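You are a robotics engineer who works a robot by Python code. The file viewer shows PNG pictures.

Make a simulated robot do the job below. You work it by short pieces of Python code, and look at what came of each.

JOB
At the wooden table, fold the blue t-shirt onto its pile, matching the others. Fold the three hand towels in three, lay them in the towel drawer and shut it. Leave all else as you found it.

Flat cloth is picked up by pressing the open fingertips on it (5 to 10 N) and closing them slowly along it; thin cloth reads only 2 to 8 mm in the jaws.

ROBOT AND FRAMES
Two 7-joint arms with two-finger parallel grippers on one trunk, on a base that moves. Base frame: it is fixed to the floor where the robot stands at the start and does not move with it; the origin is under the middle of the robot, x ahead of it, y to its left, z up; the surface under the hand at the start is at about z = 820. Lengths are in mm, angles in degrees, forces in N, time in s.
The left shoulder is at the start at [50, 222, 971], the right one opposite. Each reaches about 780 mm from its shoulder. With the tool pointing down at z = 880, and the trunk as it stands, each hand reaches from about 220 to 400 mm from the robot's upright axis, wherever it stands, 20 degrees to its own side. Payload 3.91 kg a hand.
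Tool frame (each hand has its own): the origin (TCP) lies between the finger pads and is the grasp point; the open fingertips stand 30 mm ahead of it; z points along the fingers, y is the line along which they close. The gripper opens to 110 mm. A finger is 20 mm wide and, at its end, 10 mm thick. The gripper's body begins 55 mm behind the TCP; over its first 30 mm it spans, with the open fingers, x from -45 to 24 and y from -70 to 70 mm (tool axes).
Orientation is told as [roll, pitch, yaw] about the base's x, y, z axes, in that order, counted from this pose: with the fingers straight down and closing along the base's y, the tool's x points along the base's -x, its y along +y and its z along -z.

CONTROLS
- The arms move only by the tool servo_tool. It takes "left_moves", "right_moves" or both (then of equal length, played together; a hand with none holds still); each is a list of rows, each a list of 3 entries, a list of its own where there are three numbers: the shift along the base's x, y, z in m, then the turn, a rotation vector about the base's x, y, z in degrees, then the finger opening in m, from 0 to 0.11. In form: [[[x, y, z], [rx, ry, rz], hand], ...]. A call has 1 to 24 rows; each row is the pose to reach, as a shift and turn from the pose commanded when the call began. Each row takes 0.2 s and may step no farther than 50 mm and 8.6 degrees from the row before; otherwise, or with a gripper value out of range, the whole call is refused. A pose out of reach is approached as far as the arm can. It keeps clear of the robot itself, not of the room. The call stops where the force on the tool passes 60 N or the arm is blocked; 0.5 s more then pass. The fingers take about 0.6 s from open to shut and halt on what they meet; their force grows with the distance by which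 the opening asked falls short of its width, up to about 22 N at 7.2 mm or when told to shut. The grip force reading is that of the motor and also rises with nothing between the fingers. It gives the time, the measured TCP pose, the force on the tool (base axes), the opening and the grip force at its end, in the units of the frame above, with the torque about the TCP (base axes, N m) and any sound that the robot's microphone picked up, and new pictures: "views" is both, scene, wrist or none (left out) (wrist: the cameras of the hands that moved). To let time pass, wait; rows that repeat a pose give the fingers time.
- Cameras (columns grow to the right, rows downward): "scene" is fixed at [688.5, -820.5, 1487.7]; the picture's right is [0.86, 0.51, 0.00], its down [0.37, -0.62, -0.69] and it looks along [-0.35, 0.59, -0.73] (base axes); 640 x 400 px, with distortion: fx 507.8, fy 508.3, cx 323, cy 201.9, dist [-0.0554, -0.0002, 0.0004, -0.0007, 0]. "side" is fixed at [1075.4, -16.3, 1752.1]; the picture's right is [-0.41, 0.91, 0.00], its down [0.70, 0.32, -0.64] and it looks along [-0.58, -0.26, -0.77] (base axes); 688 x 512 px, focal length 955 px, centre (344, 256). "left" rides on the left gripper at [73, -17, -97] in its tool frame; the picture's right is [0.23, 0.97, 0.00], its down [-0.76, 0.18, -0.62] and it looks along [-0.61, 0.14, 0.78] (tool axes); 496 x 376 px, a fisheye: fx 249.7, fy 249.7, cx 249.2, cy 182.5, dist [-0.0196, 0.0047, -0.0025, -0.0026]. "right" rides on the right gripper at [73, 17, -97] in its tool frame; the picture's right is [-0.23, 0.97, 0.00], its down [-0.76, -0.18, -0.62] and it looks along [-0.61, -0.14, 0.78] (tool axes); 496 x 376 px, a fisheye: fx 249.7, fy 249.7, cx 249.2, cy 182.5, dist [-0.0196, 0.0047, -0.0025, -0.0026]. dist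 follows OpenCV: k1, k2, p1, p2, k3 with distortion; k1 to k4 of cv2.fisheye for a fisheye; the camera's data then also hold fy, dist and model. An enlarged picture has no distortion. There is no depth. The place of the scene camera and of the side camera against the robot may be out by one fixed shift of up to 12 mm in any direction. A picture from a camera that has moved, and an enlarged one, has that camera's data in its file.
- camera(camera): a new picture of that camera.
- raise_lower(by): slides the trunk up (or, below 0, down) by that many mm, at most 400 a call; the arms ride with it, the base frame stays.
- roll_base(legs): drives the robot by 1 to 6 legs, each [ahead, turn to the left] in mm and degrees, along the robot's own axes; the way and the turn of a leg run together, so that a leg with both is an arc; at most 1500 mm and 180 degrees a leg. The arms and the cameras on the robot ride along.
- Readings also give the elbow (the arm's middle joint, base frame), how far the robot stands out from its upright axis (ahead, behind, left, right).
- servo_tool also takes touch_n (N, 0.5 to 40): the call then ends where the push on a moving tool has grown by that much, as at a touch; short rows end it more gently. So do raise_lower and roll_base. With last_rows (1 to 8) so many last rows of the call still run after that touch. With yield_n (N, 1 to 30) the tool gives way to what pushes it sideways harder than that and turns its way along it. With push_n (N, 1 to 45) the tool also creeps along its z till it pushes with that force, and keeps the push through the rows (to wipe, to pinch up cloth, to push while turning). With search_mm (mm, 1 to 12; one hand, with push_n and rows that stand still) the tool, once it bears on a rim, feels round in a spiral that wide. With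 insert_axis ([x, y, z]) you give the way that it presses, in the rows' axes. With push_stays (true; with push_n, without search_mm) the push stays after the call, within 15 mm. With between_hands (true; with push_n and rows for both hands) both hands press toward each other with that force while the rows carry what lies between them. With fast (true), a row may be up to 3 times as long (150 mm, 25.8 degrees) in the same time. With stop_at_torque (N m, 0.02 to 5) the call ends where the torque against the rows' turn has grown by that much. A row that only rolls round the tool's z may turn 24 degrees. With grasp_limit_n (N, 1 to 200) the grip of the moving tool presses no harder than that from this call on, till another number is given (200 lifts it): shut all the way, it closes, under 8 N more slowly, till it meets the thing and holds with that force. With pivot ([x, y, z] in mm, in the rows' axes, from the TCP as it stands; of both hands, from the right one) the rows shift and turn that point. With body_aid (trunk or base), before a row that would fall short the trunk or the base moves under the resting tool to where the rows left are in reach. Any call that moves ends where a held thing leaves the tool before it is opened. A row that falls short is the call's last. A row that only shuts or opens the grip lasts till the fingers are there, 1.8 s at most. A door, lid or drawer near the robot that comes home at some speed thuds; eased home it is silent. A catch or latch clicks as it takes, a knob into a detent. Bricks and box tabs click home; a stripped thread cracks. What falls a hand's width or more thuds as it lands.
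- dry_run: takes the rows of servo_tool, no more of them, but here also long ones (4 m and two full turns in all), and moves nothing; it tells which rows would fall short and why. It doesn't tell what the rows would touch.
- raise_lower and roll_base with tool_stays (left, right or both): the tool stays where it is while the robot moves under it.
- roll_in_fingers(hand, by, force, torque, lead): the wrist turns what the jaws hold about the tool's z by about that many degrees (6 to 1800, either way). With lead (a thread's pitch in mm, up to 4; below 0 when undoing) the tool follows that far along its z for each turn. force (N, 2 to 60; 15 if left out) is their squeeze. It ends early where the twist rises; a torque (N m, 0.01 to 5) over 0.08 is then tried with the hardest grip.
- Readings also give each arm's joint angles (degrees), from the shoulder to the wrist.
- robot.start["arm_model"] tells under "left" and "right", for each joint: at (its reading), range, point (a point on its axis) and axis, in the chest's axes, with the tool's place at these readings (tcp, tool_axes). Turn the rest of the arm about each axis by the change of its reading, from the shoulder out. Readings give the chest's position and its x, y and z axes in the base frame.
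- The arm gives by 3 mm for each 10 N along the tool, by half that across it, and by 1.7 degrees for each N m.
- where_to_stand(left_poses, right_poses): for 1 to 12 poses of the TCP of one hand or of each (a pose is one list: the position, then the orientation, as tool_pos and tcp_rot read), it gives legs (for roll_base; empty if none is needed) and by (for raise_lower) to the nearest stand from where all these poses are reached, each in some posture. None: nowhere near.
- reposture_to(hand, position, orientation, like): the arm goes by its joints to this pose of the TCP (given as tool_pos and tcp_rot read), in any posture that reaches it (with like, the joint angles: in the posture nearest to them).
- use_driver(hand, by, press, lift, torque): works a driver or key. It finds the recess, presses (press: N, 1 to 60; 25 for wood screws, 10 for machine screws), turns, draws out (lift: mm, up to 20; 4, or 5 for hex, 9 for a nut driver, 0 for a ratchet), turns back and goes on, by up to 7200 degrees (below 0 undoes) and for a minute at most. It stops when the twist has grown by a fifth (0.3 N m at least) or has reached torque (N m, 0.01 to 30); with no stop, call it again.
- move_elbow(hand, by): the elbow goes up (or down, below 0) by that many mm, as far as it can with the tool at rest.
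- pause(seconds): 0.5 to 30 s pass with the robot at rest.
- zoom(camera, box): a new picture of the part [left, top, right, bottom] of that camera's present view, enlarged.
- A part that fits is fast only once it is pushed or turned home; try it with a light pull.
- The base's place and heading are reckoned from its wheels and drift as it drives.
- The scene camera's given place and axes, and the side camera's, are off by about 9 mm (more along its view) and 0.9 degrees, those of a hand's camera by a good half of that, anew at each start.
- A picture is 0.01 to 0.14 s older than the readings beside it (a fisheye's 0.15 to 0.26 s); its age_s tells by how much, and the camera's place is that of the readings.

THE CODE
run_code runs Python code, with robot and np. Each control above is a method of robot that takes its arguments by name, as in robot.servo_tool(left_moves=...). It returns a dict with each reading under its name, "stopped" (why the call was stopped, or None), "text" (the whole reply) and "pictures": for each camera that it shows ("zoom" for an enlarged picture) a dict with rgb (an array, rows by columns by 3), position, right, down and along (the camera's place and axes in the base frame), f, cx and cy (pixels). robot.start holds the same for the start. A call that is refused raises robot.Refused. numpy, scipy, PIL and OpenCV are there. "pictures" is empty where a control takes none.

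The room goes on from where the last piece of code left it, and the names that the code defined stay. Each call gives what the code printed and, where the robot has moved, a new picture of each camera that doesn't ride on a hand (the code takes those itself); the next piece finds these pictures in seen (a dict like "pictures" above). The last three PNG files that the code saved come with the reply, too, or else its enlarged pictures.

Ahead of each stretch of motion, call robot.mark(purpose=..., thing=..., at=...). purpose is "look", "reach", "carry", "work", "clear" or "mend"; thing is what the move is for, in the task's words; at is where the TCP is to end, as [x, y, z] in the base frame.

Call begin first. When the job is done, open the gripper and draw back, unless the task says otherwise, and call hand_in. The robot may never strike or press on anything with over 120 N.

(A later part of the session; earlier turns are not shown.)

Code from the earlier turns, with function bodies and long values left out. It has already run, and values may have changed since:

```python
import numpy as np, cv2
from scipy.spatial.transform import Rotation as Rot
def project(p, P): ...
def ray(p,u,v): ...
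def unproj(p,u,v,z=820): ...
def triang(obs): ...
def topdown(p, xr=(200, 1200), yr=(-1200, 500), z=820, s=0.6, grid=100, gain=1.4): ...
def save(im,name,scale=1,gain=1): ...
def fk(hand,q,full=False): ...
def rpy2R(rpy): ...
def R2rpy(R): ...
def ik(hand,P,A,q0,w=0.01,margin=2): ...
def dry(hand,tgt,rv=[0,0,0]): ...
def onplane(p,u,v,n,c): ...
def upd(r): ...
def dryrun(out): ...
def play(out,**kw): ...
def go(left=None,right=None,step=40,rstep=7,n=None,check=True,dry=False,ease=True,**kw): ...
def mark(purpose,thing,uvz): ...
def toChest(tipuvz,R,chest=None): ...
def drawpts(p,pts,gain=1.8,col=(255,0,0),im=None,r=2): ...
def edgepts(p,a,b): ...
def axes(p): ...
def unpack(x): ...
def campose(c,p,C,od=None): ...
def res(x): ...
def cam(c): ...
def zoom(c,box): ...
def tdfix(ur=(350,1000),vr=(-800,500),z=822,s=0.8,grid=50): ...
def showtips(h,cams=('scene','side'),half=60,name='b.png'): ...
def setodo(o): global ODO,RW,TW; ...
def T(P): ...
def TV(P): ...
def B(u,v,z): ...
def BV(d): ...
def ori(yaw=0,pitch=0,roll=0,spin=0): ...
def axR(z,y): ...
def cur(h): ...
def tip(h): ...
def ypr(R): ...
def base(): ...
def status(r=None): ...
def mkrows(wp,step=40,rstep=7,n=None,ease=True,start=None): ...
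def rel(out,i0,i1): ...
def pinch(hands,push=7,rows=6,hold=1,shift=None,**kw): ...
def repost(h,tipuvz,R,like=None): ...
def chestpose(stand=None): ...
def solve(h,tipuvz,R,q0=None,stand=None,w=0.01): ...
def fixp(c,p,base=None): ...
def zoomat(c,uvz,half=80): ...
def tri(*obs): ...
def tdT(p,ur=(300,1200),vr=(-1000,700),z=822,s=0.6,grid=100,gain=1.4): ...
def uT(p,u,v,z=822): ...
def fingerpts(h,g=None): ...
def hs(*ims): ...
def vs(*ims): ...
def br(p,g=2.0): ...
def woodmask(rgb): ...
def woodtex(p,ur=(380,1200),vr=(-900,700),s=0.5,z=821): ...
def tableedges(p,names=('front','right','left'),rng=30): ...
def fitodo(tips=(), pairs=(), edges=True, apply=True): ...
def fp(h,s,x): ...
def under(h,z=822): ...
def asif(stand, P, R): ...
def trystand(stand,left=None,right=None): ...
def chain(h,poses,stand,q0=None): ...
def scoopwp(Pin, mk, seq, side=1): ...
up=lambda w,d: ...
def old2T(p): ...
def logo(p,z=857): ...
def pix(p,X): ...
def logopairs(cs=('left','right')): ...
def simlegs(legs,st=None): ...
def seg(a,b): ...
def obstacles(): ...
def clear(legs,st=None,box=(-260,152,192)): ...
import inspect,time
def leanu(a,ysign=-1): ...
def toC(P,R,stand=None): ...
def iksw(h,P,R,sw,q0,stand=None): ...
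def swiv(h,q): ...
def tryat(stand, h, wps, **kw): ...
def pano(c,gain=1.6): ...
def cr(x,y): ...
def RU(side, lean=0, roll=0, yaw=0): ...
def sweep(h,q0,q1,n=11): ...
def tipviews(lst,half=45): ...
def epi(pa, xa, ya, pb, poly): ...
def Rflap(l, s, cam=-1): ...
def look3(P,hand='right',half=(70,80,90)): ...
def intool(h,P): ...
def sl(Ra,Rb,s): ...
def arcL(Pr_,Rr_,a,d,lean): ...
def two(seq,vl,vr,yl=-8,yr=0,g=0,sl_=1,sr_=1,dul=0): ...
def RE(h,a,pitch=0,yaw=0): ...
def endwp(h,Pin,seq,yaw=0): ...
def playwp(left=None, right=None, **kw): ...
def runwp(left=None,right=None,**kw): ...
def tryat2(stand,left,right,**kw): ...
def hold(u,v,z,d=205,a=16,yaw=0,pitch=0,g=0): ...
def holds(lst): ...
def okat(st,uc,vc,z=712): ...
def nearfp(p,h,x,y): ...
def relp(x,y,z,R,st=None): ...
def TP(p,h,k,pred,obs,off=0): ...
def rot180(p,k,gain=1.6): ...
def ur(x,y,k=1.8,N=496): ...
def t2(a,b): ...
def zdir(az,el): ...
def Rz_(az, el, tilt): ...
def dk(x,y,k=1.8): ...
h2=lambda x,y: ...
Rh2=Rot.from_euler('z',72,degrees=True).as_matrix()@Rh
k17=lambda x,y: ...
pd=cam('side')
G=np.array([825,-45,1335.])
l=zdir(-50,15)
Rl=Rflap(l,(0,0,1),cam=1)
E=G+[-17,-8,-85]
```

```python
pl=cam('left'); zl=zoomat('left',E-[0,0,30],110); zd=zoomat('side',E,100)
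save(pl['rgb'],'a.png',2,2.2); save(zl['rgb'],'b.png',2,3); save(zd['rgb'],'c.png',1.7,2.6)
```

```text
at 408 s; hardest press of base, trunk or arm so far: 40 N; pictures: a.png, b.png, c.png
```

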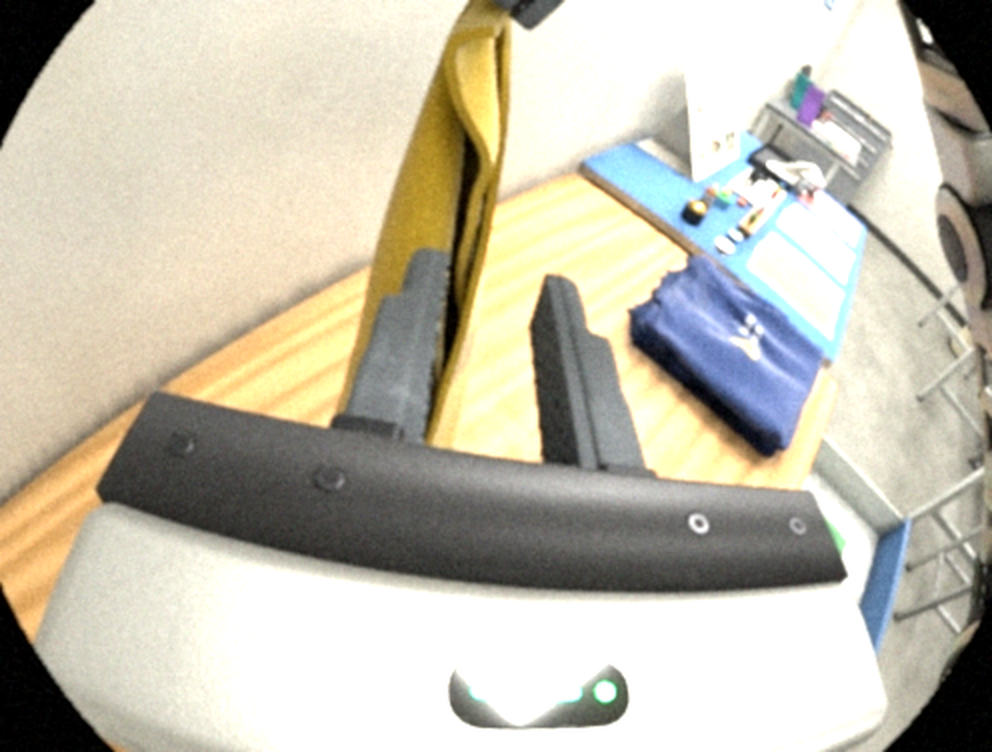

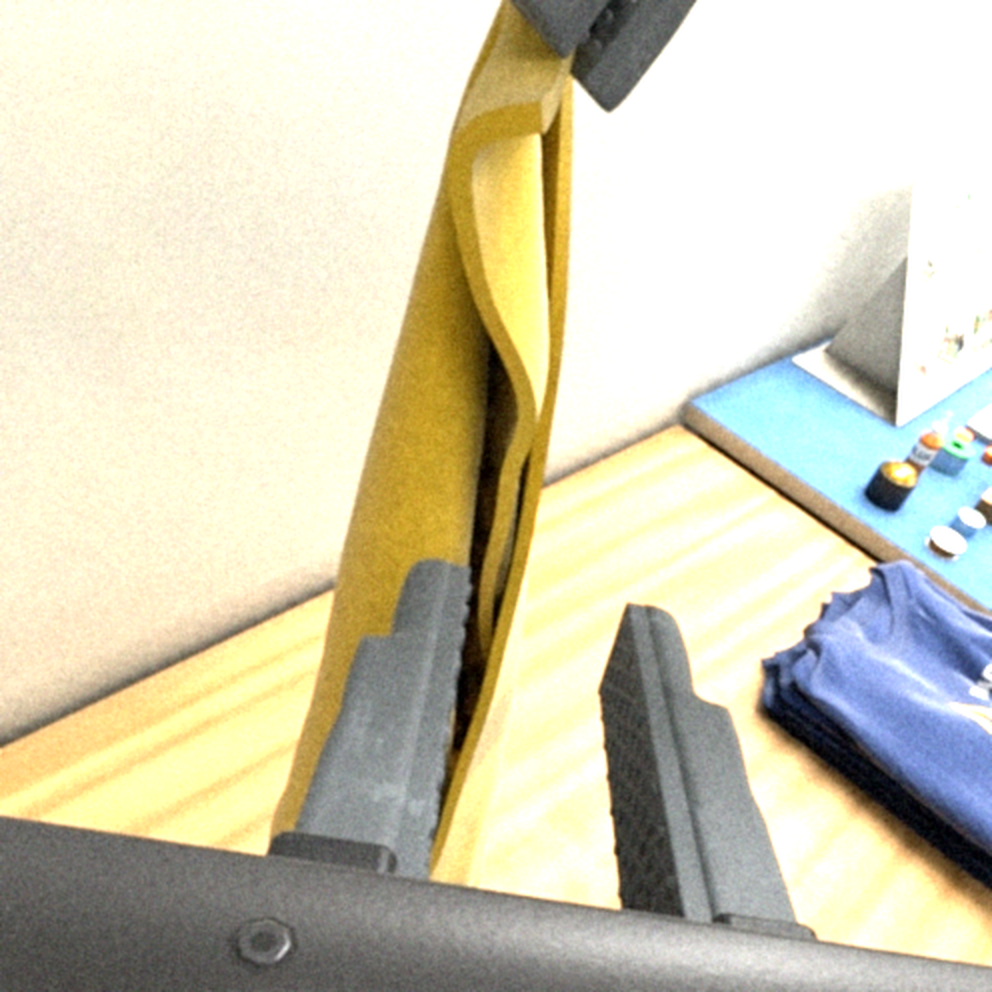

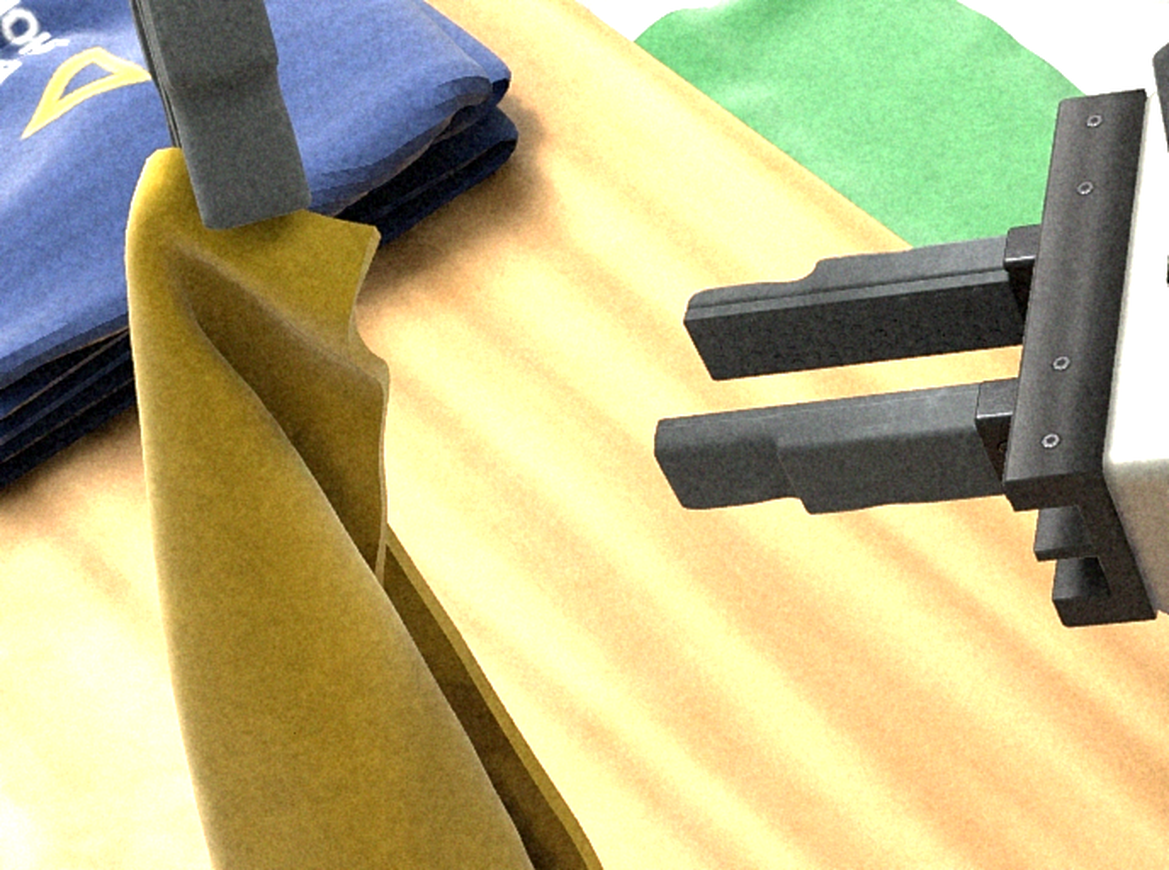

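```python
zdA,zlA=zd,zl
print('D',tri((zd,)+k17(377,230),(zl,)+h2(541,118)))
e2s=[k17(*p) for p in [(377,230),(362,280),(353,322),(365,345),(385,370),(382,430),(384,520),(380,580)]]
for p in [(500,122),(462,150),(462,220),(480,295),(508,355),(528,410),(515,470),(497,550),(487,610)]:
    P,e=epi(zl,*h2(*p),zd,e2s); print('e2',p,P,e,np.round(intool('left',P)))
e1s=[k17(*p) for p in [(330,440),(388,535),(450,630),(510,725),(600,870)]]
for p in [(548,400),(532,490),(512,590),(490,680),(465,770),(440,850)]:
    P,e=epi(zl,*h2(*p),zd,e1s); print('e1',p,P,e,np.round(intool('left',P)))
print(np.round(intool('left',G)))
```

```text
D (array([ 810.2,  -29.2, 1332.1]), array([0.2, 0.2]))
e2 (500, 122) [ 815.7  -25.6 1329.7] 0.1 [ 72. -23.  39.]
e2 (462, 150) [ 821.2  -23.3 1323.8] 0.1 [ 67. -29.  42.]
e2 (462, 220) [ 821.3  -25.5 1312.6] 0.1 [ 57. -27.  46.]
e2 (480, 295) [ 817.4  -29.  1300.3] 0.0 [ 45. -22.  50.]
e2 (508, 355) [ 813.   -35.7 1288.9] 0.0 [ 35. -14.  55.]
e2 (528, 410) [ 810.5  -43.5 1275.3] 0.0 [23. -7. 63.]
e2 (515, 470) [ 812.8  -46.7 1256.5] 0.1 [ 5. -7. 71.]
e2 (497, 550) [ 816.   -51.1 1226.1] 0.1 [-22.  -7.  84.]
e2 (487, 610) [ 817.2  -56.4 1200.5] 2.2 [-46.  -4.  96.]
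e1 (548, 400) [ 820.   -56.8 1264.3] 6.3 [16. -6. 81.]
e1 (532, 490) [ 816.5  -61.2 1242.5] 0.1 [-5. -1. 88.]
e1 (512, 590) [ 811.6  -57.2 1211.1] 0.1 [-37.   1.  90.]
e1 (490, 680) [ 806.4  -50.2 1178.5] 0.0 [-70.   0.  90.]
e1 (465, 770) [ 800.7  -41.6 1140.7] 0.5 [-110.   -1.   90.]
e1 (440, 850) [ 795.4  -31.1 1100.8] 0.5 [-151.   -4.   89.]
[ 83. -18.  58.]
at 408 s; hardest press of base, trunk or arm so far: 40 N; pictures: none, as the robot has not moved
```

```python
Rh3=Rot.from_euler('y',10,degrees=True).as_matrix()@RU(1,0,78,-15)
G3=np.array([800,-70,1345.])
print(Rh3.round(2),solve('right',G3,Rh3),np.degrees(Rot.from_matrix(Rh3@Rh2.T).magnitude()))
l=zdir(-65,15); Rl=Rflap(l,(0,0,1),cam=1); Pl=np.array([795,-40,1065])-160*l
print(Pl,solve('left',Pl,Rl))
go(left=[(Pl,Rl,34)],right=[(G3,Rh3,0)],rstep=8,dry=True)
```

```text
[[-0.2 -0.9  0.2]
 [-0.2  0.3  0.9]
 [-0.9  0.2 -0.2]] (array([ 90.9,  37.6, -50. ,  79.8, 123.3, -64.7, -21.4]), np.float64(0.0), np.float64(0.0), array([ 568.7, -404.3, 1217.1])) 107.79800668316263
[ 729.7  100.1 1106.4] (array([  27.8,   -5.5,   21. ,  120.1,   65.2, -108.2,  140.8]), np.float64(0.0), np.float64(0.0), array([480.4, 188.7, 946.3]))
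15 rows: every row is in reach
at 408 s; hardest press of base, trunk or arm so far: 40 N; pictures: scene, side
```

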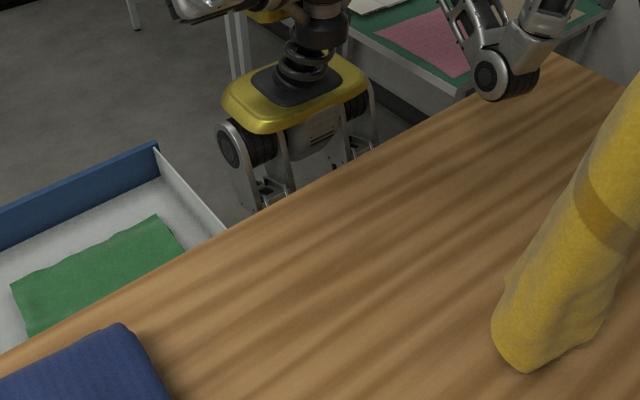

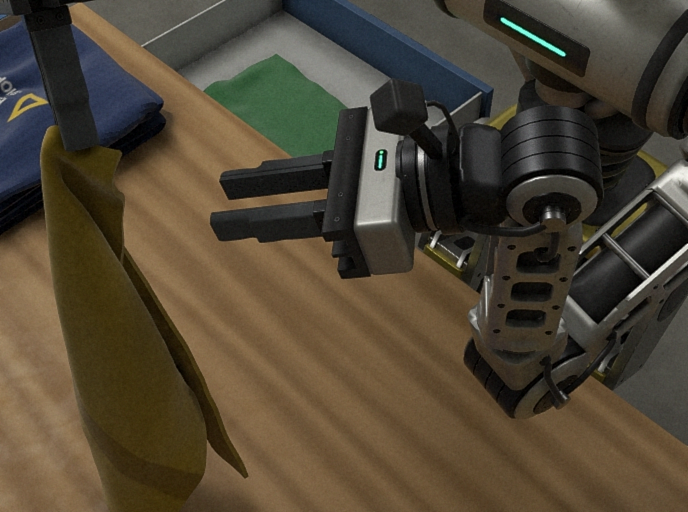

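```python
mark('work','yellow hand towel',G3)
go(left=[(Pl,Rl,34)],right=[(G3,Rh3,0)],rstep=8); status()
```

```text
left tip [ 729.1   99.8 1106. ] ypr [114.9  75.2  -0. ] F [-2.6  0.2  1.1] open 33.1 gf 0.0 q [ 24   5  14 120  72 -98 145] elb [465. 239. 939.]
right tip [ 799.   -70.3 1344.9] ypr [ 41.9 -72.4  34.3] F [ 0.8 -0.9 -1.8] open 3.5 gf 2.5 q [ 97  41 -62  80 133 -60 -26] elb [ 556. -417. 1240.]
t 411.4 base [276.7 -10.7  -0.1] chest z 1200.6
at 412 s; hardest press of base, trunk or arm so far: 40 N; pictures: scene, side
```

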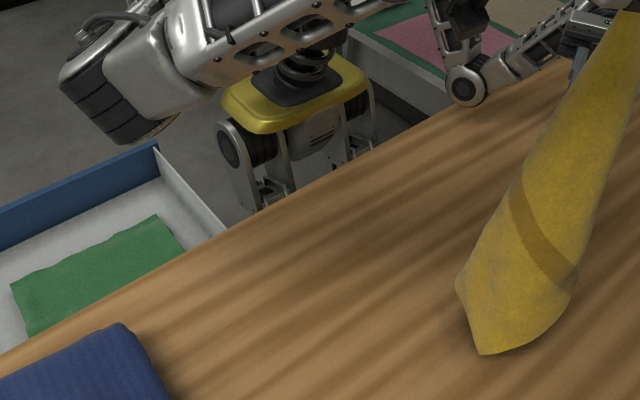

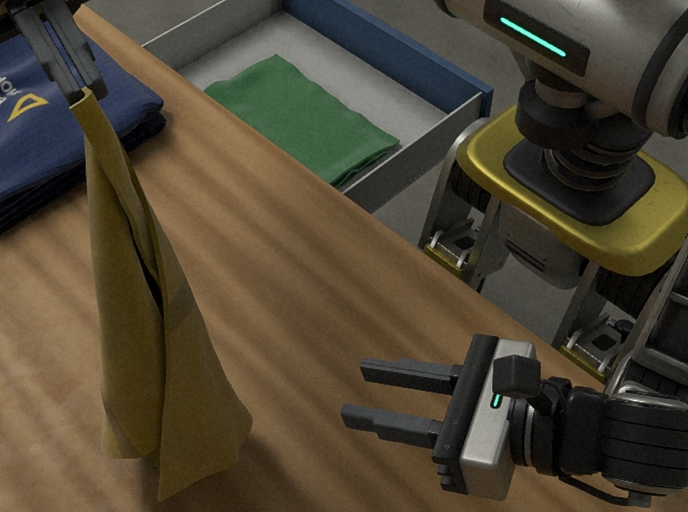

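```python
pl=cam('left'); zl=zoomat('left',(800,-60,1060),130); zd=zoomat('side',(800,-60,1130),220)
save(pl['rgb'],'a.png',2,2.2); save(zl['rgb'],'b.png',2,3); save(zd['rgb'],'c.png',1.7,2.6)
```

```text
at 413 s; hardest press of base, trunk or arm so far: 40 N; pictures: a.png, b.png, c.png
```

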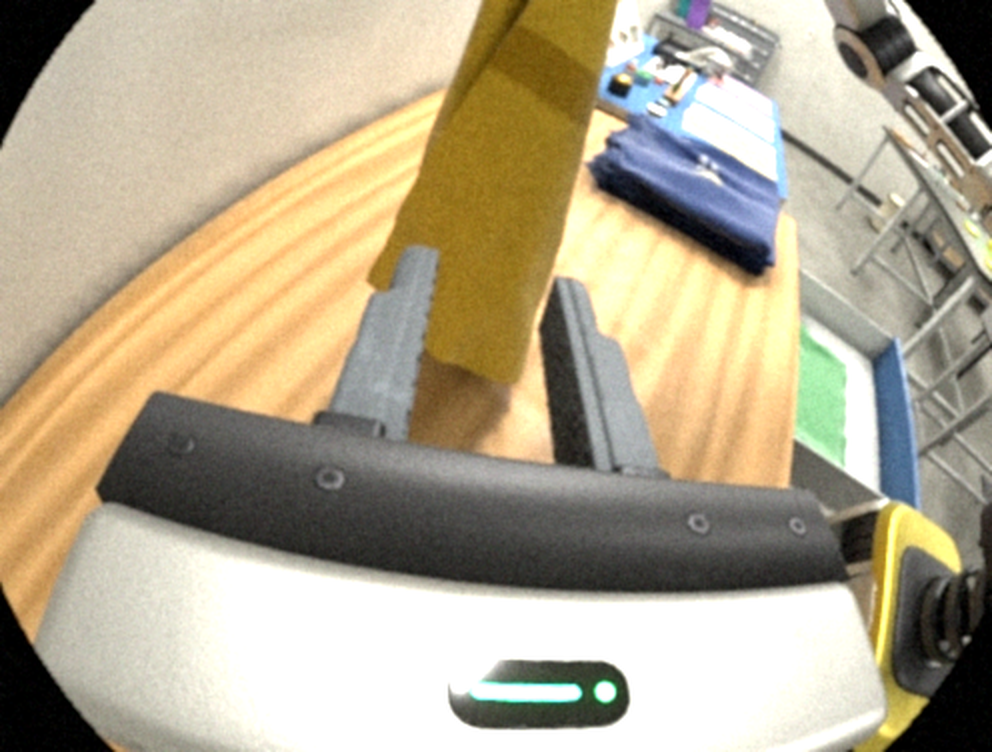

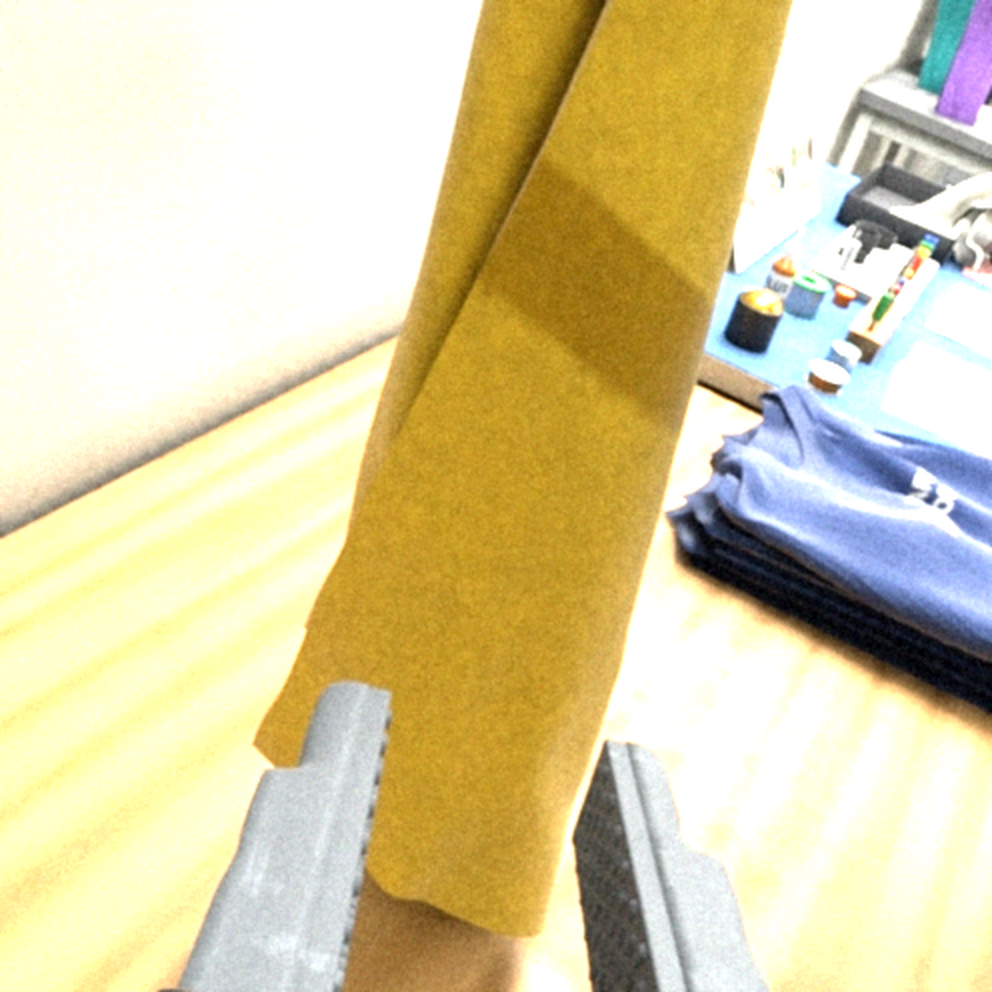

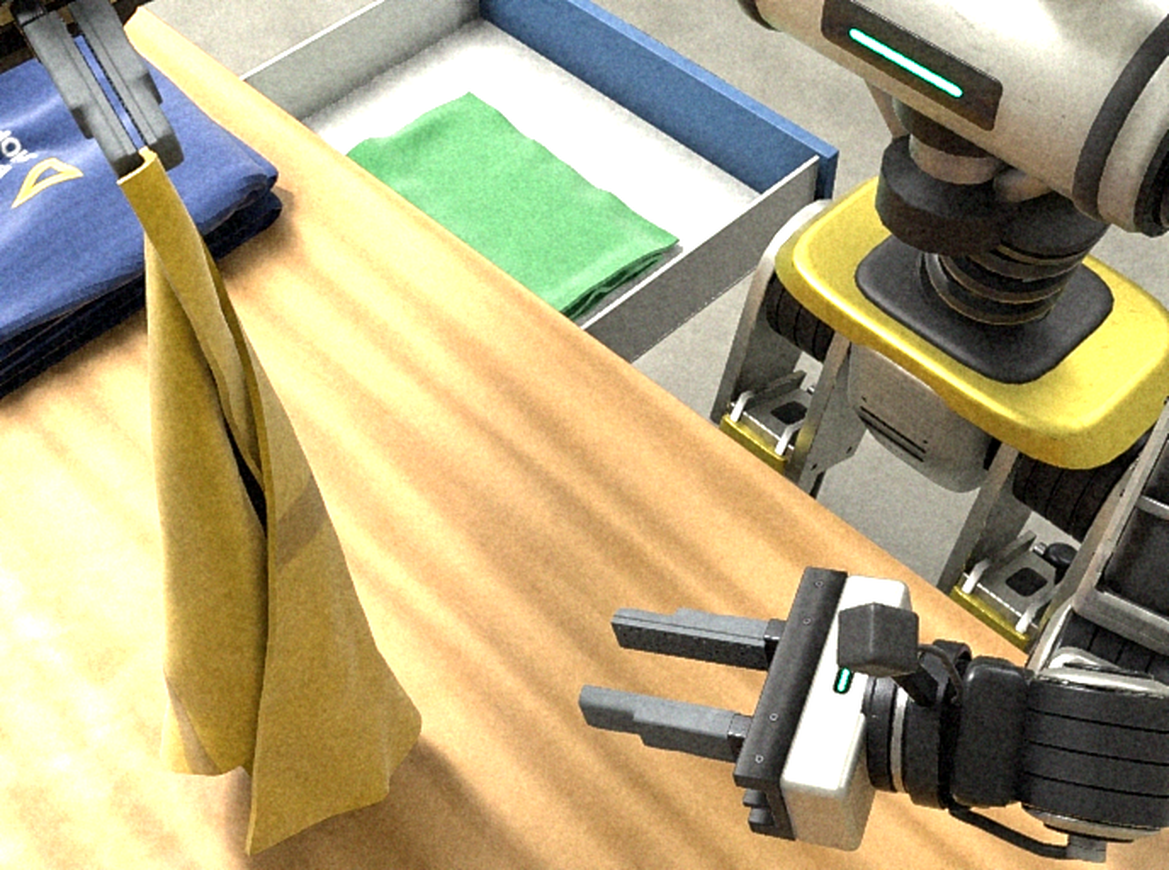

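```python
zr=zoomat('right',tip('right'),50); zd2=zoomat('side',tip('right'),50); zs=zoomat('scene',(800,-60,950),90)
zd=zoomat('side',(810,-40,950),90); zl=zoomat('left',(810,-40,950),80)
save(np.hstack([zr['rgb'],zd2['rgb'][:496]]),'a.png',1.3,2); save(zd['rgb'],'b.png',1.7,2.5); save(zl['rgb'],'c.png',2,2.5)
```

```text
at 413 s; hardest press of base, trunk or arm so far: 40 N; pictures: a.png, b.png, c.png
```

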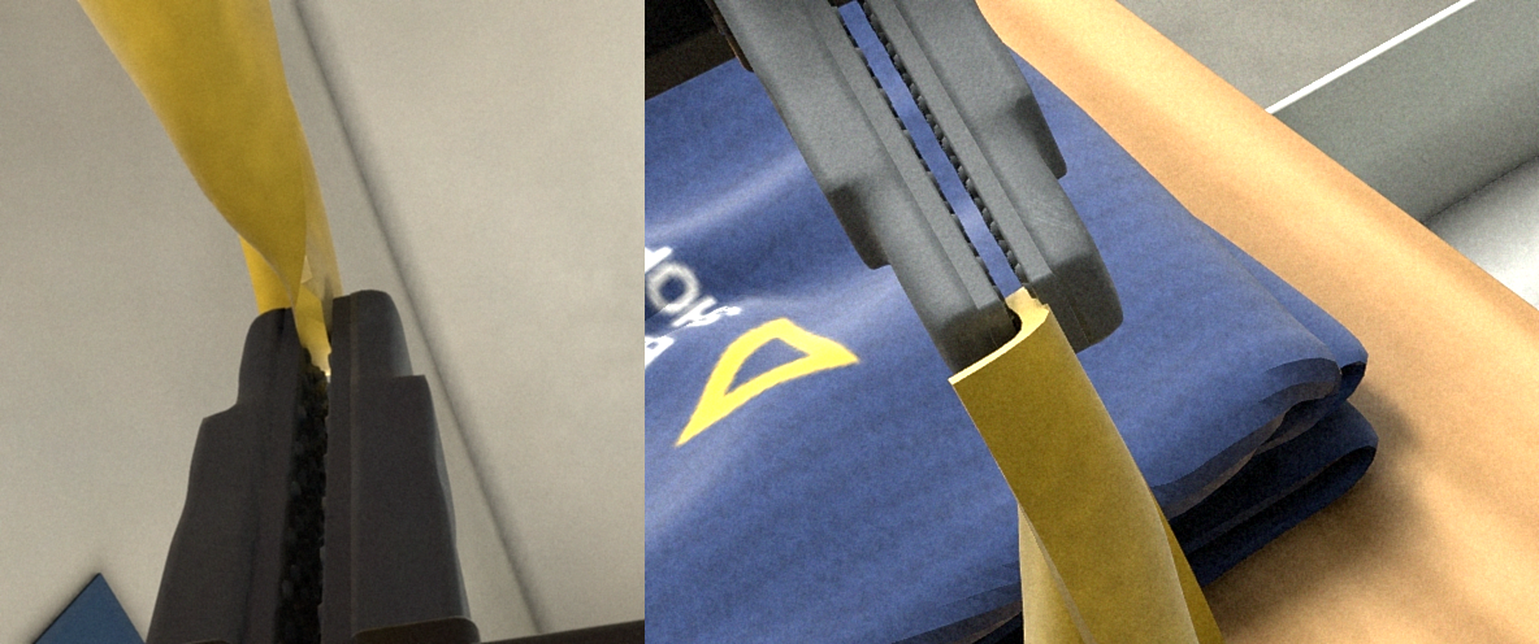

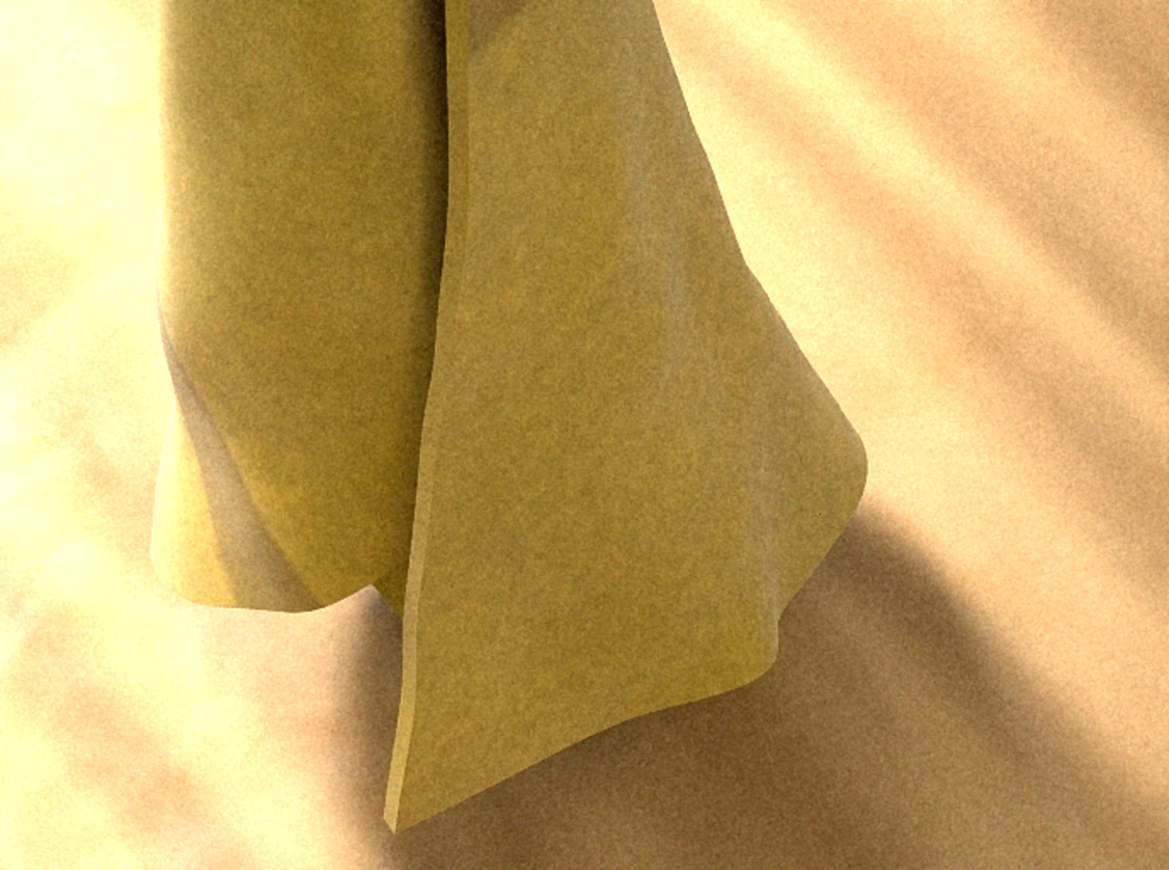

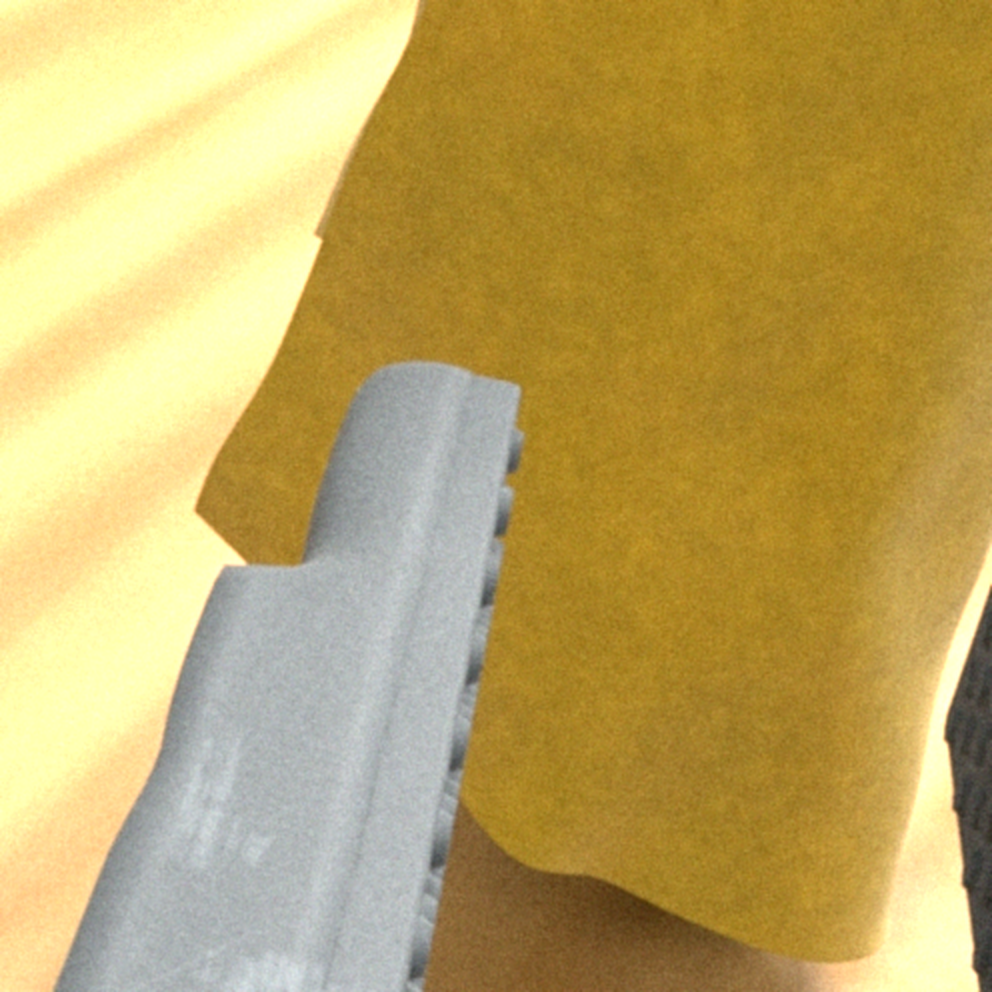

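```python
B,e=tri((zd,)+k17(395,830),(zl,)+h2(197,511)); print(B,e)
bs=[k17(*p) for p in [(395,830),(520,770),(620,722),(740,688),(775,660),(785,615),(865,490)]]
for p in [(245,565),(465,803),(545,872),(700,925)]: print(epi(zl,*h2(*p),zd,bs))
es=[k17(*p) for p in [(395,830),(408,700),(420,500),(440,300),(455,100),(457,0)]]
for p in [(240,420),(320,240),(400,60)]: print(epi(zl,*h2(*p),zd,es))
for G,Rr in [((720,-30,1345),RU(1,30,5,25)),((740,-10,1345),RU(1,30,5,30))]:
    print(solve('right',G,Rr))
for Bq in [(740,40,945),(760,60,945)]:
  for az,el in [(-125,20),(-115,20),(-125,35)]:
    l=zdir(az,el); print(Bq,az,el,solve('left',Bq,Rflap(l,(0,0,1),cam=1)),solve('left',np.array(Bq)-70*l,Rflap(l,(0,0,1),cam=1))[:3])
```

```text
[871.  -31.1 919.6] [0.3 0.3]
(array([859.7, -30.9, 913.4]), np.float64(0.0))
(array([796.6,  -8.3, 915. ]), np.float64(0.0))
(array([783.8, -20.7, 891.3]), np.float64(0.1))
(array([756.3, -37.8, 877.9]), np.float64(0.1))
(array([862.8, -31.8, 946.9]), np.float64(0.2))
(array([850. , -33.3, 992.1]), np.float64(0.2))
(array([ 840. ,  -34.2, 1028.7]), np.float64(0.2))
(array([129.9,  21. , -78.1,  80.4, 108.1, -94. , -46.1]), np.float64(0.0), np.float64(0.0), array([ 539.8, -323.3, 1386.6]))
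(array([128.6,  17. , -78.7,  73.3, 108.3, -92.3, -53.9]), np.float64(0.0), np.float64(0.0), array([ 548.8, -302.8, 1384.7]))
(740, 40, 945) -125 20 (array([  53.7,    9.9,  -28.2,   41. ,   96. , -113. ,   80.6]), np.float64(0.0), np.float64(0.0), array([ 573.6,  251.3, 1040. ])) (array([  76.3,   11.4, -104.1,   12.8,  162. , -113. ,   60.2]), np.float64(5.7), np.float64(0.7))
(740, 40, 945) -115 20 (array([  42.5,    6.8,   -8.5,   57.2,   82.7, -113. ,   91.3]), np.float64(0.0), np.float64(0.0), array([540. , 241.7, 995.6])) (array([  53. ,   16.6,  -20.5,   44.3,   96.1, -113. ,   85.6]), np.float64(0.0), np.float64(0.0))
(740, 40, 945) -125 35 (array([  50.9,   10.2,  -25.2,   56.8,   83. , -113. ,   88.8]), np.float64(0.0), np.float64(0.0), array([ 565.5,  253.9, 1028.8])) (array([  64.1,   16.5,  -38.3,   43.8,   96.4, -113. ,   83. ]), np.float64(0.0), np.float64(0.0))
(760, 60, 945) -125 20 (array([  63.6,    9.7,  -42.1,   23. ,  105.1, -113. ,   69.8]), np.float64(0.0), np.float64(0.0), array([ 597. ,  246.3, 1082.3])) (array([  76.9,   13.3, -104.6,   12.8,  162. , -113. ,   59.6]), np.float64(21.6), np.float64(2.6))
(760, 60, 945) -115 20 (array([  48.3,    9. ,  -11.1,   46.9,   84.2, -113. ,   85.8]), np.float64(0.0), np.float64(0.0), array([ 558.7,  252.3, 1019.2])) (array([  63.2,   17. ,  -33. ,   26.2,  102.5, -113. ,   75.1]), np.float64(0.0), np.float64(0.0))
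(760, 60, 945) -125 35 (array([  56.2,   11.1,  -27.8,   47. ,   84.1, -113. ,   82.6]), np.float64(0.0), np.float64(0.0), array([ 579.7,  257.8, 1051.7])) (array([  72.7,   14.6,  -49.9,   26.5,  102.3, -113. ,   72. ]), np.float64(0.0), np.float64(0.0))
at 413 s; hardest press of base, trunk or arm so far: 40 N; pictures: none, as the robot has not moved
```

```python
G=np.array([735,-70,1350.]); Rr=RU(1,28,5,45)
l=zdir(-115,18); Rl=Rflap(l,(0,0,1),cam=1); Pl=np.array([730,10,947])-75*l
print(solve('left',Pl,Rl),solve('right',G,Rr))
go(left=[(Pl,Rl,44)],right=[(G,Rr,0)],rstep=7,dry=True)
```

```text
(array([  49.6,   12.9,  -15.3,   48.6,   93. , -113. ,   89. ]), np.float64(0.0), np.float64(0.0), array([ 560.1,  271.1, 1026.6])) (array([124.5,  24.9, -72.9,  72.4, 112.6, -98.8, -74. ]), np.float64(0.0), np.float64(0.0), array([ 549.7, -342.9, 1362.9]))
14 rows: every row is in reach
at 413 s; hardest press of base, trunk or arm so far: 40 N; pictures: scene, side
```

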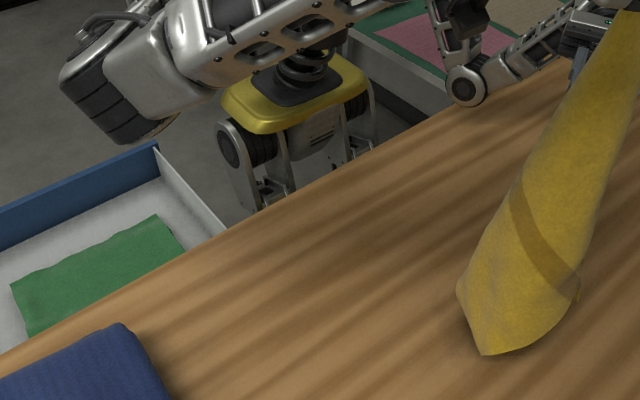

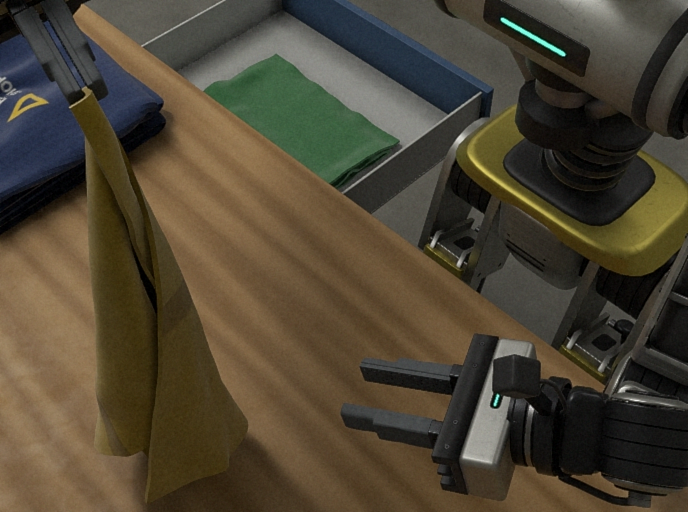

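```python
mark('reach','yellow hand towel',(730,10,947))
go(left=[(Pl,Rl,44)],right=[(G,Rr,0)],rstep=7); status()
```

```text
Traceback (most recent call last):
  File "code216", line 1, in <module>
    mark('reach','yellow hand towel',(730,10,947))
    ~~~~^^^^^^^^^^^^^^^^^^^^^^^^^^^^^^^^^^^^^^^^^^
TypeError: 'numpy.ndarray' object is not callable
at 413 s; hardest press of base, trunk or arm so far: 40 N; pictures: none, as the robot has not moved
```

```python
zd=zoomat('side',(730,5,950),90); zl=zoomat('left',(730,5,950),80)
save(zd['rgb'],'b.png',1.7,2.5); save(zl['rgb'],'c.png',2,2.5)
```

```text
at 413 s; hardest press of base, trunk or arm so far: 40 N; pictures: b.png, c.png
```

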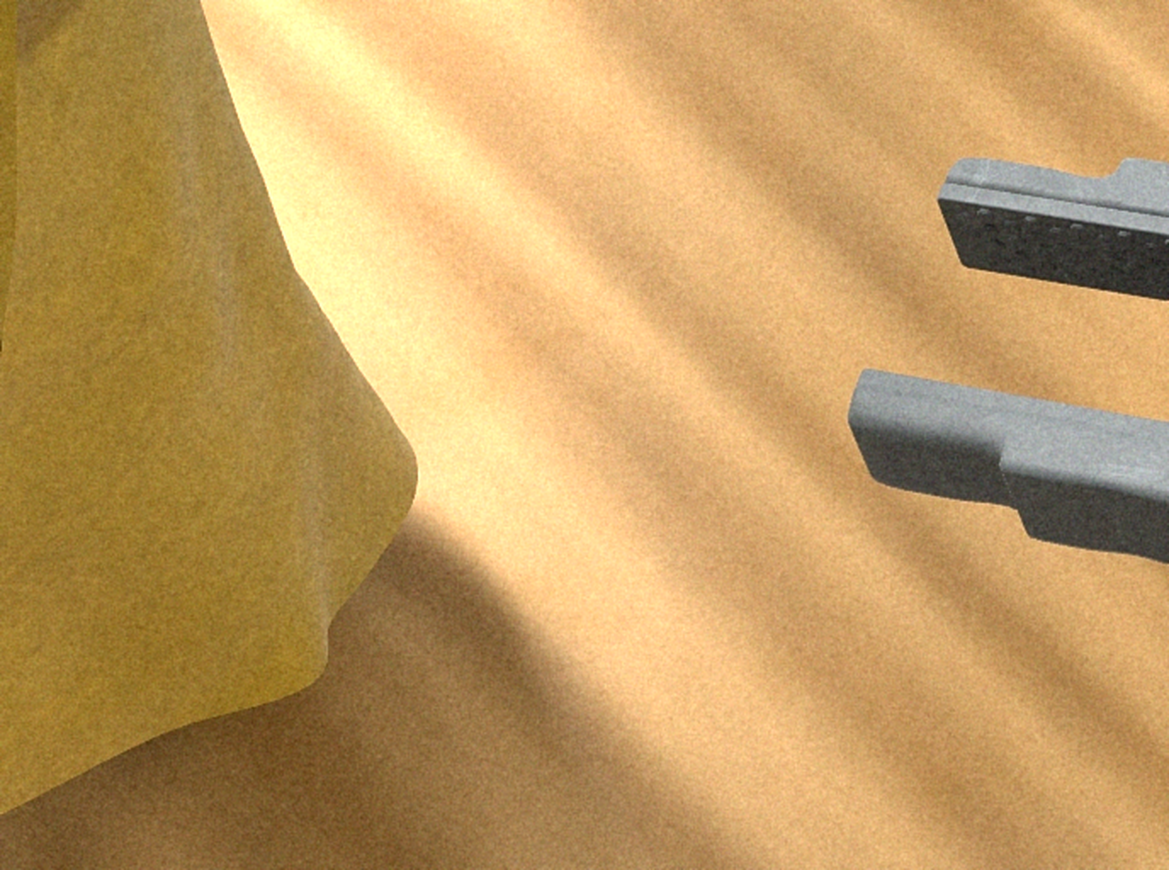

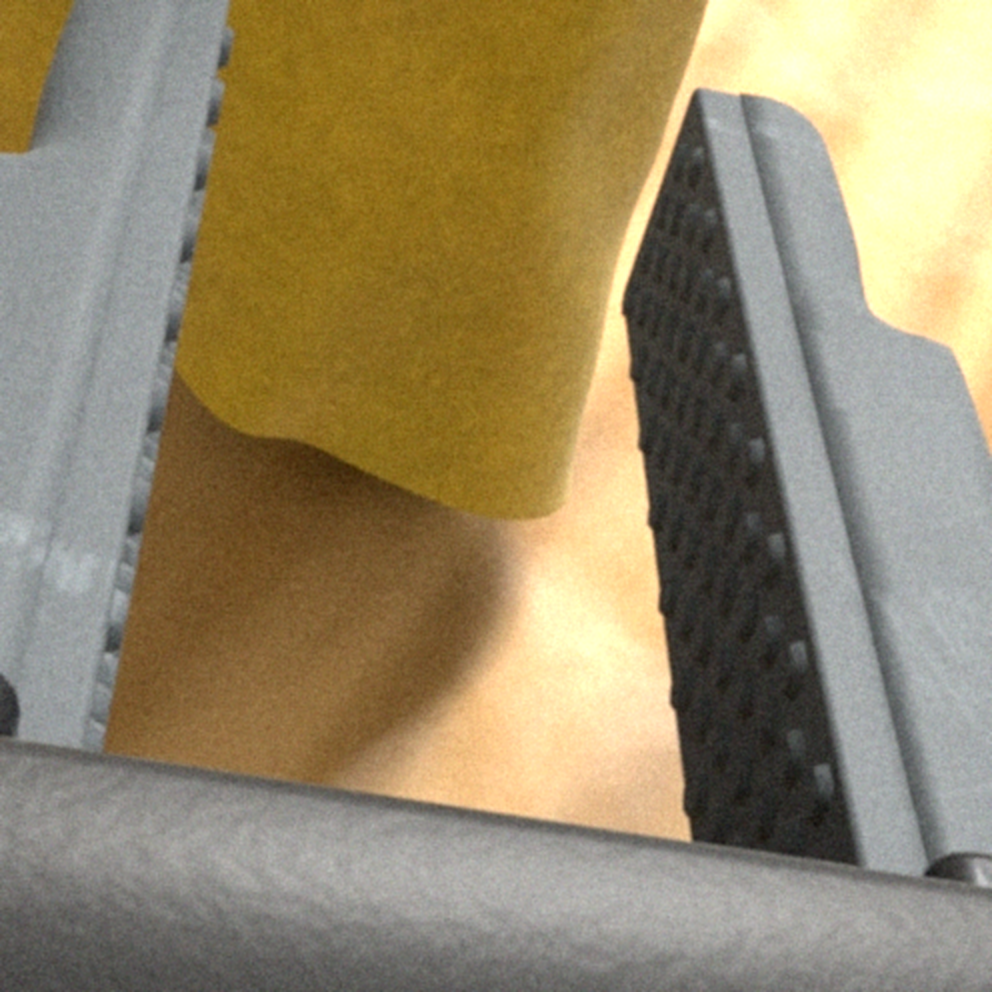

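```python
import types,dis
used={}
def names(co):
    s=set()
    for ins in dis.get_instructions(co):
        if ins.opname=='LOAD_GLOBAL': s.add(ins.argval)
    for c in co.co_consts:
        if isinstance(c,types.CodeType): s|=names(c)
    return s
for k,v in list(globals().items()):
    if isinstance(v,types.FunctionType) and v.__globals__ is globals():
        for n in names(v.__code__): used.setdefault(n,[]).append(k)
import builtins
print({n:(type(globals().get(n)).__name__,u[:6]) for n,u in used.items() if not hasattr(builtins,n) and not isinstance(globals().get(n),(types.FunctionType,types.ModuleType))})
for f in ('T','BV','mark'):
    if f in globals(): print(f); dis.dis(globals()[f])
```

```text
{'Rot': ('type', ['fk', 'rpy2R', 'R2rpy', 'ik', 'ori', 'ypr']), 'AM': ('dict', ['fk', 'ik']), 'R0': ('ndarray', ['rpy2R', 'R2rpy', 'ori', 'ypr']), 'robot': ('Robot', ['dry', 'dryrun', 'play', 'cam', 'mark', 'repost']), 'st': ('tuple', ['dry']), 'TW': ('ndarray', ['T', 'fitodo']), 'RW': ('ndarray', ['T', 'cur', 'repost', 'fixp', 'TV', 'BV']), 'S': ('dict', ['upd', 'cur', 'status', 'toChest', 'solve', 'fingerpts']), 'GC': ('dict', ['mkrows', 'play', 'pinch', 'runwp']), 'Slerp': ('type', ['mkrows', 'sl']), 'PchipInterpolator': ('type', ['mkrows']), 'B': ('ndarray', ['mark', 'toChest', 'repost', 'res']), 'P0': ('dict', ['zoom']), 'EU': ('ndarray', ['edgepts']), 'EV': ('ndarray', ['edgepts']), 'EZ': ('ndarray', ['edgepts']), 'cams': ('list', ['unpack', 'res']), 'EO': ('list', ['res']), 'FO2': ('list', ['res']), 'views': ('list', ['res']), 'RW0': ('ndarray', ['fixp', 'setodo', 'old2T']), 'CAL': ('dict', ['fixp']), 'ODO': ('ndarray', ['setodo', 'base', 'fitodo']), 'TH': ('float64', ['base']), 'TAB': ('dict', ['tableedges', 'fitodo']), 'Ww': ('ndarray', ['logopairs']), 'Yw':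 ('ndarray', ['logopairs']), 'DRAW': ('int', ['obstacles']), 'RNGL': ('ndarray', ['iksw']), 'RNG': ('ndarray', ['iksw']), 'yc': ('dict', ['t2']), 'y1': ('dict', ['t2'])}
T
  7           RESUME                   0
              LOAD_GLOBAL              0 (RW)
              LOAD_GLOBAL              2 (np)
              LOAD_ATTR                5 (asarray + NULL|self)
              LOAD_FAST                0 (P)
              LOAD_GLOBAL              6 (float)
              CALL                     2
              BINARY_OP                4 (@)
              LOAD_GLOBAL              8 (TW)
              BINARY_OP                0 (+)
              RETURN_VALUE
BV
 10           RESUME                   0
              LOAD_GLOBAL              0 (RW)
              LOAD_ATTR                2 (T)
              LOAD_GLOBAL              4 (np)
              LOAD_ATTR                7 (asarray + NULL|self)
              LOAD_FAST                0 (d)
              LOAD_GLOBAL              8 (float)
              CALL                     2
              BINARY_OP                4 (@)
              RETURN_VALUE
mark
  79           RESUME                   0
               LOAD_GLOBAL              0 (robot)
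               LOAD_ATTR                3 (mark + NULL|self)
               LOAD_FAST_LOAD_FAST      1 (purpose, thing)
               LOAD_GLOBAL              5 (B + NULL)
               LOAD_FAST                2 (uvz)
               CALL_FUNCTION_EX         0
               GET_ITER
               LOAD_FAST_AND_CLEAR      3 (x)
               SWAP                     2
       L1:     BUILD_LIST               0
               SWAP                     2
               GET_ITER
       L2:     FOR_ITER                14 (to L3)
               STORE_FAST               3 (x)
               LOAD_GLOBAL              7 (float + NULL)
               LOAD_FAST                3 (x)
               CALL                     1
               LIST_APPEND              2
               JUMP_BACKWARD           16 (to L2)
       L3:     END_FOR
               POP_TOP
       L4:     SWAP                     2
               STORE_FAST               3 (x)
               LOAD_CONST               1 (('purpose', 'thing', 'at'))
               CALL_KW                  3
               POP_TOP
               RETURN_CONST             0 (None)

  --   L5:     SWAP                     2
               POP_TOP

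  79           SWAP                     2
               STORE_FAST               3 (x)
               RERAISE                  0
ExceptionTable:
  L1 to L4 -> L5 [6]
at 413 s; hardest press of base, trunk or arm so far: 40 N; pictures: none, as the robot has not moved
```

```python
def B(P): return RW.T@(np.asarray(P,float)-TW)
print(B(T([1,2,3])))
mark('reach','yellow hand towel',(730,10,947))
go(left=[(Pl,Rl,44)],right=[(G,Rr,0)],rstep=7); status()
import time; time.sleep(2)
zd=zoomat('side',(730,5,950),90); zl=zoomat('left',(730,5,950),80)
save(zd['rgb'],'b.png',1.7,2.5); save(zl['rgb'],'c.png',2,2.5)
```

```text
[1. 2. 3.]
Traceback (most recent call last):
  File "code219", line 3, in <module>
    mark('reach','yellow hand towel',(730,10,947))
    ~~~~^^^^^^^^^^^^^^^^^^^^^^^^^^^^^^^^^^^^^^^^^^
TypeError: B() takes 1 positional argument but 3 were given
at 413 s; hardest press of base, trunk or arm so far: 40 N; pictures: none, as the robot has not moved
```

```python
def B(*P): return RW.T@(np.asarray(P[0] if len(P)==1 else P,float)-TW)
print(solve('right',tip('right'),cur('right')[1]))
mark('reach','yellow hand towel',(730,10,947))
go(left=[(Pl,Rl,44)],right=[(G,Rr,0)],rstep=7); status()
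import time; time.sleep(2)
zd=zoomat('side',(730,5,950),90); zl=zoomat('left',(730,5,950),80)
save(zd['rgb'],'b.png',1.7,2.5); save(zl['rgb'],'c.png',2,2.5)
```

```text
(array([ 97.4,  41.1, -61.7,  79.9, 132.9, -59.8, -25.7]), np.float64(0.0), np.float64(0.0), array([ 556.3, -417.4, 1240.5]))
left tip [760.6  74.7 970.6] ypr [64.1 71.9 -0.8] F [-2.4  2.2 -0.3] open 42.1 gf 0.0 q [  51   16  -23   48  100 -110   88] elb [ 561.  283. 1033.]
right tip [ 735.6  -69.5 1350.1] ypr [135.1  -5.1 -28. ] F [-0.4 -0.1  0.4] open 3.5 gf 3.0 q [ 123   24  -70   72  111 -100  -74] elb [ 554. -340. 1358.]
t 416.4 base [276.7 -10.7  -0.1] chest z 1200.6
at 420 s; hardest press of base, trunk or arm so far: 40 N; pictures: scene, side, b.png, c.png
```

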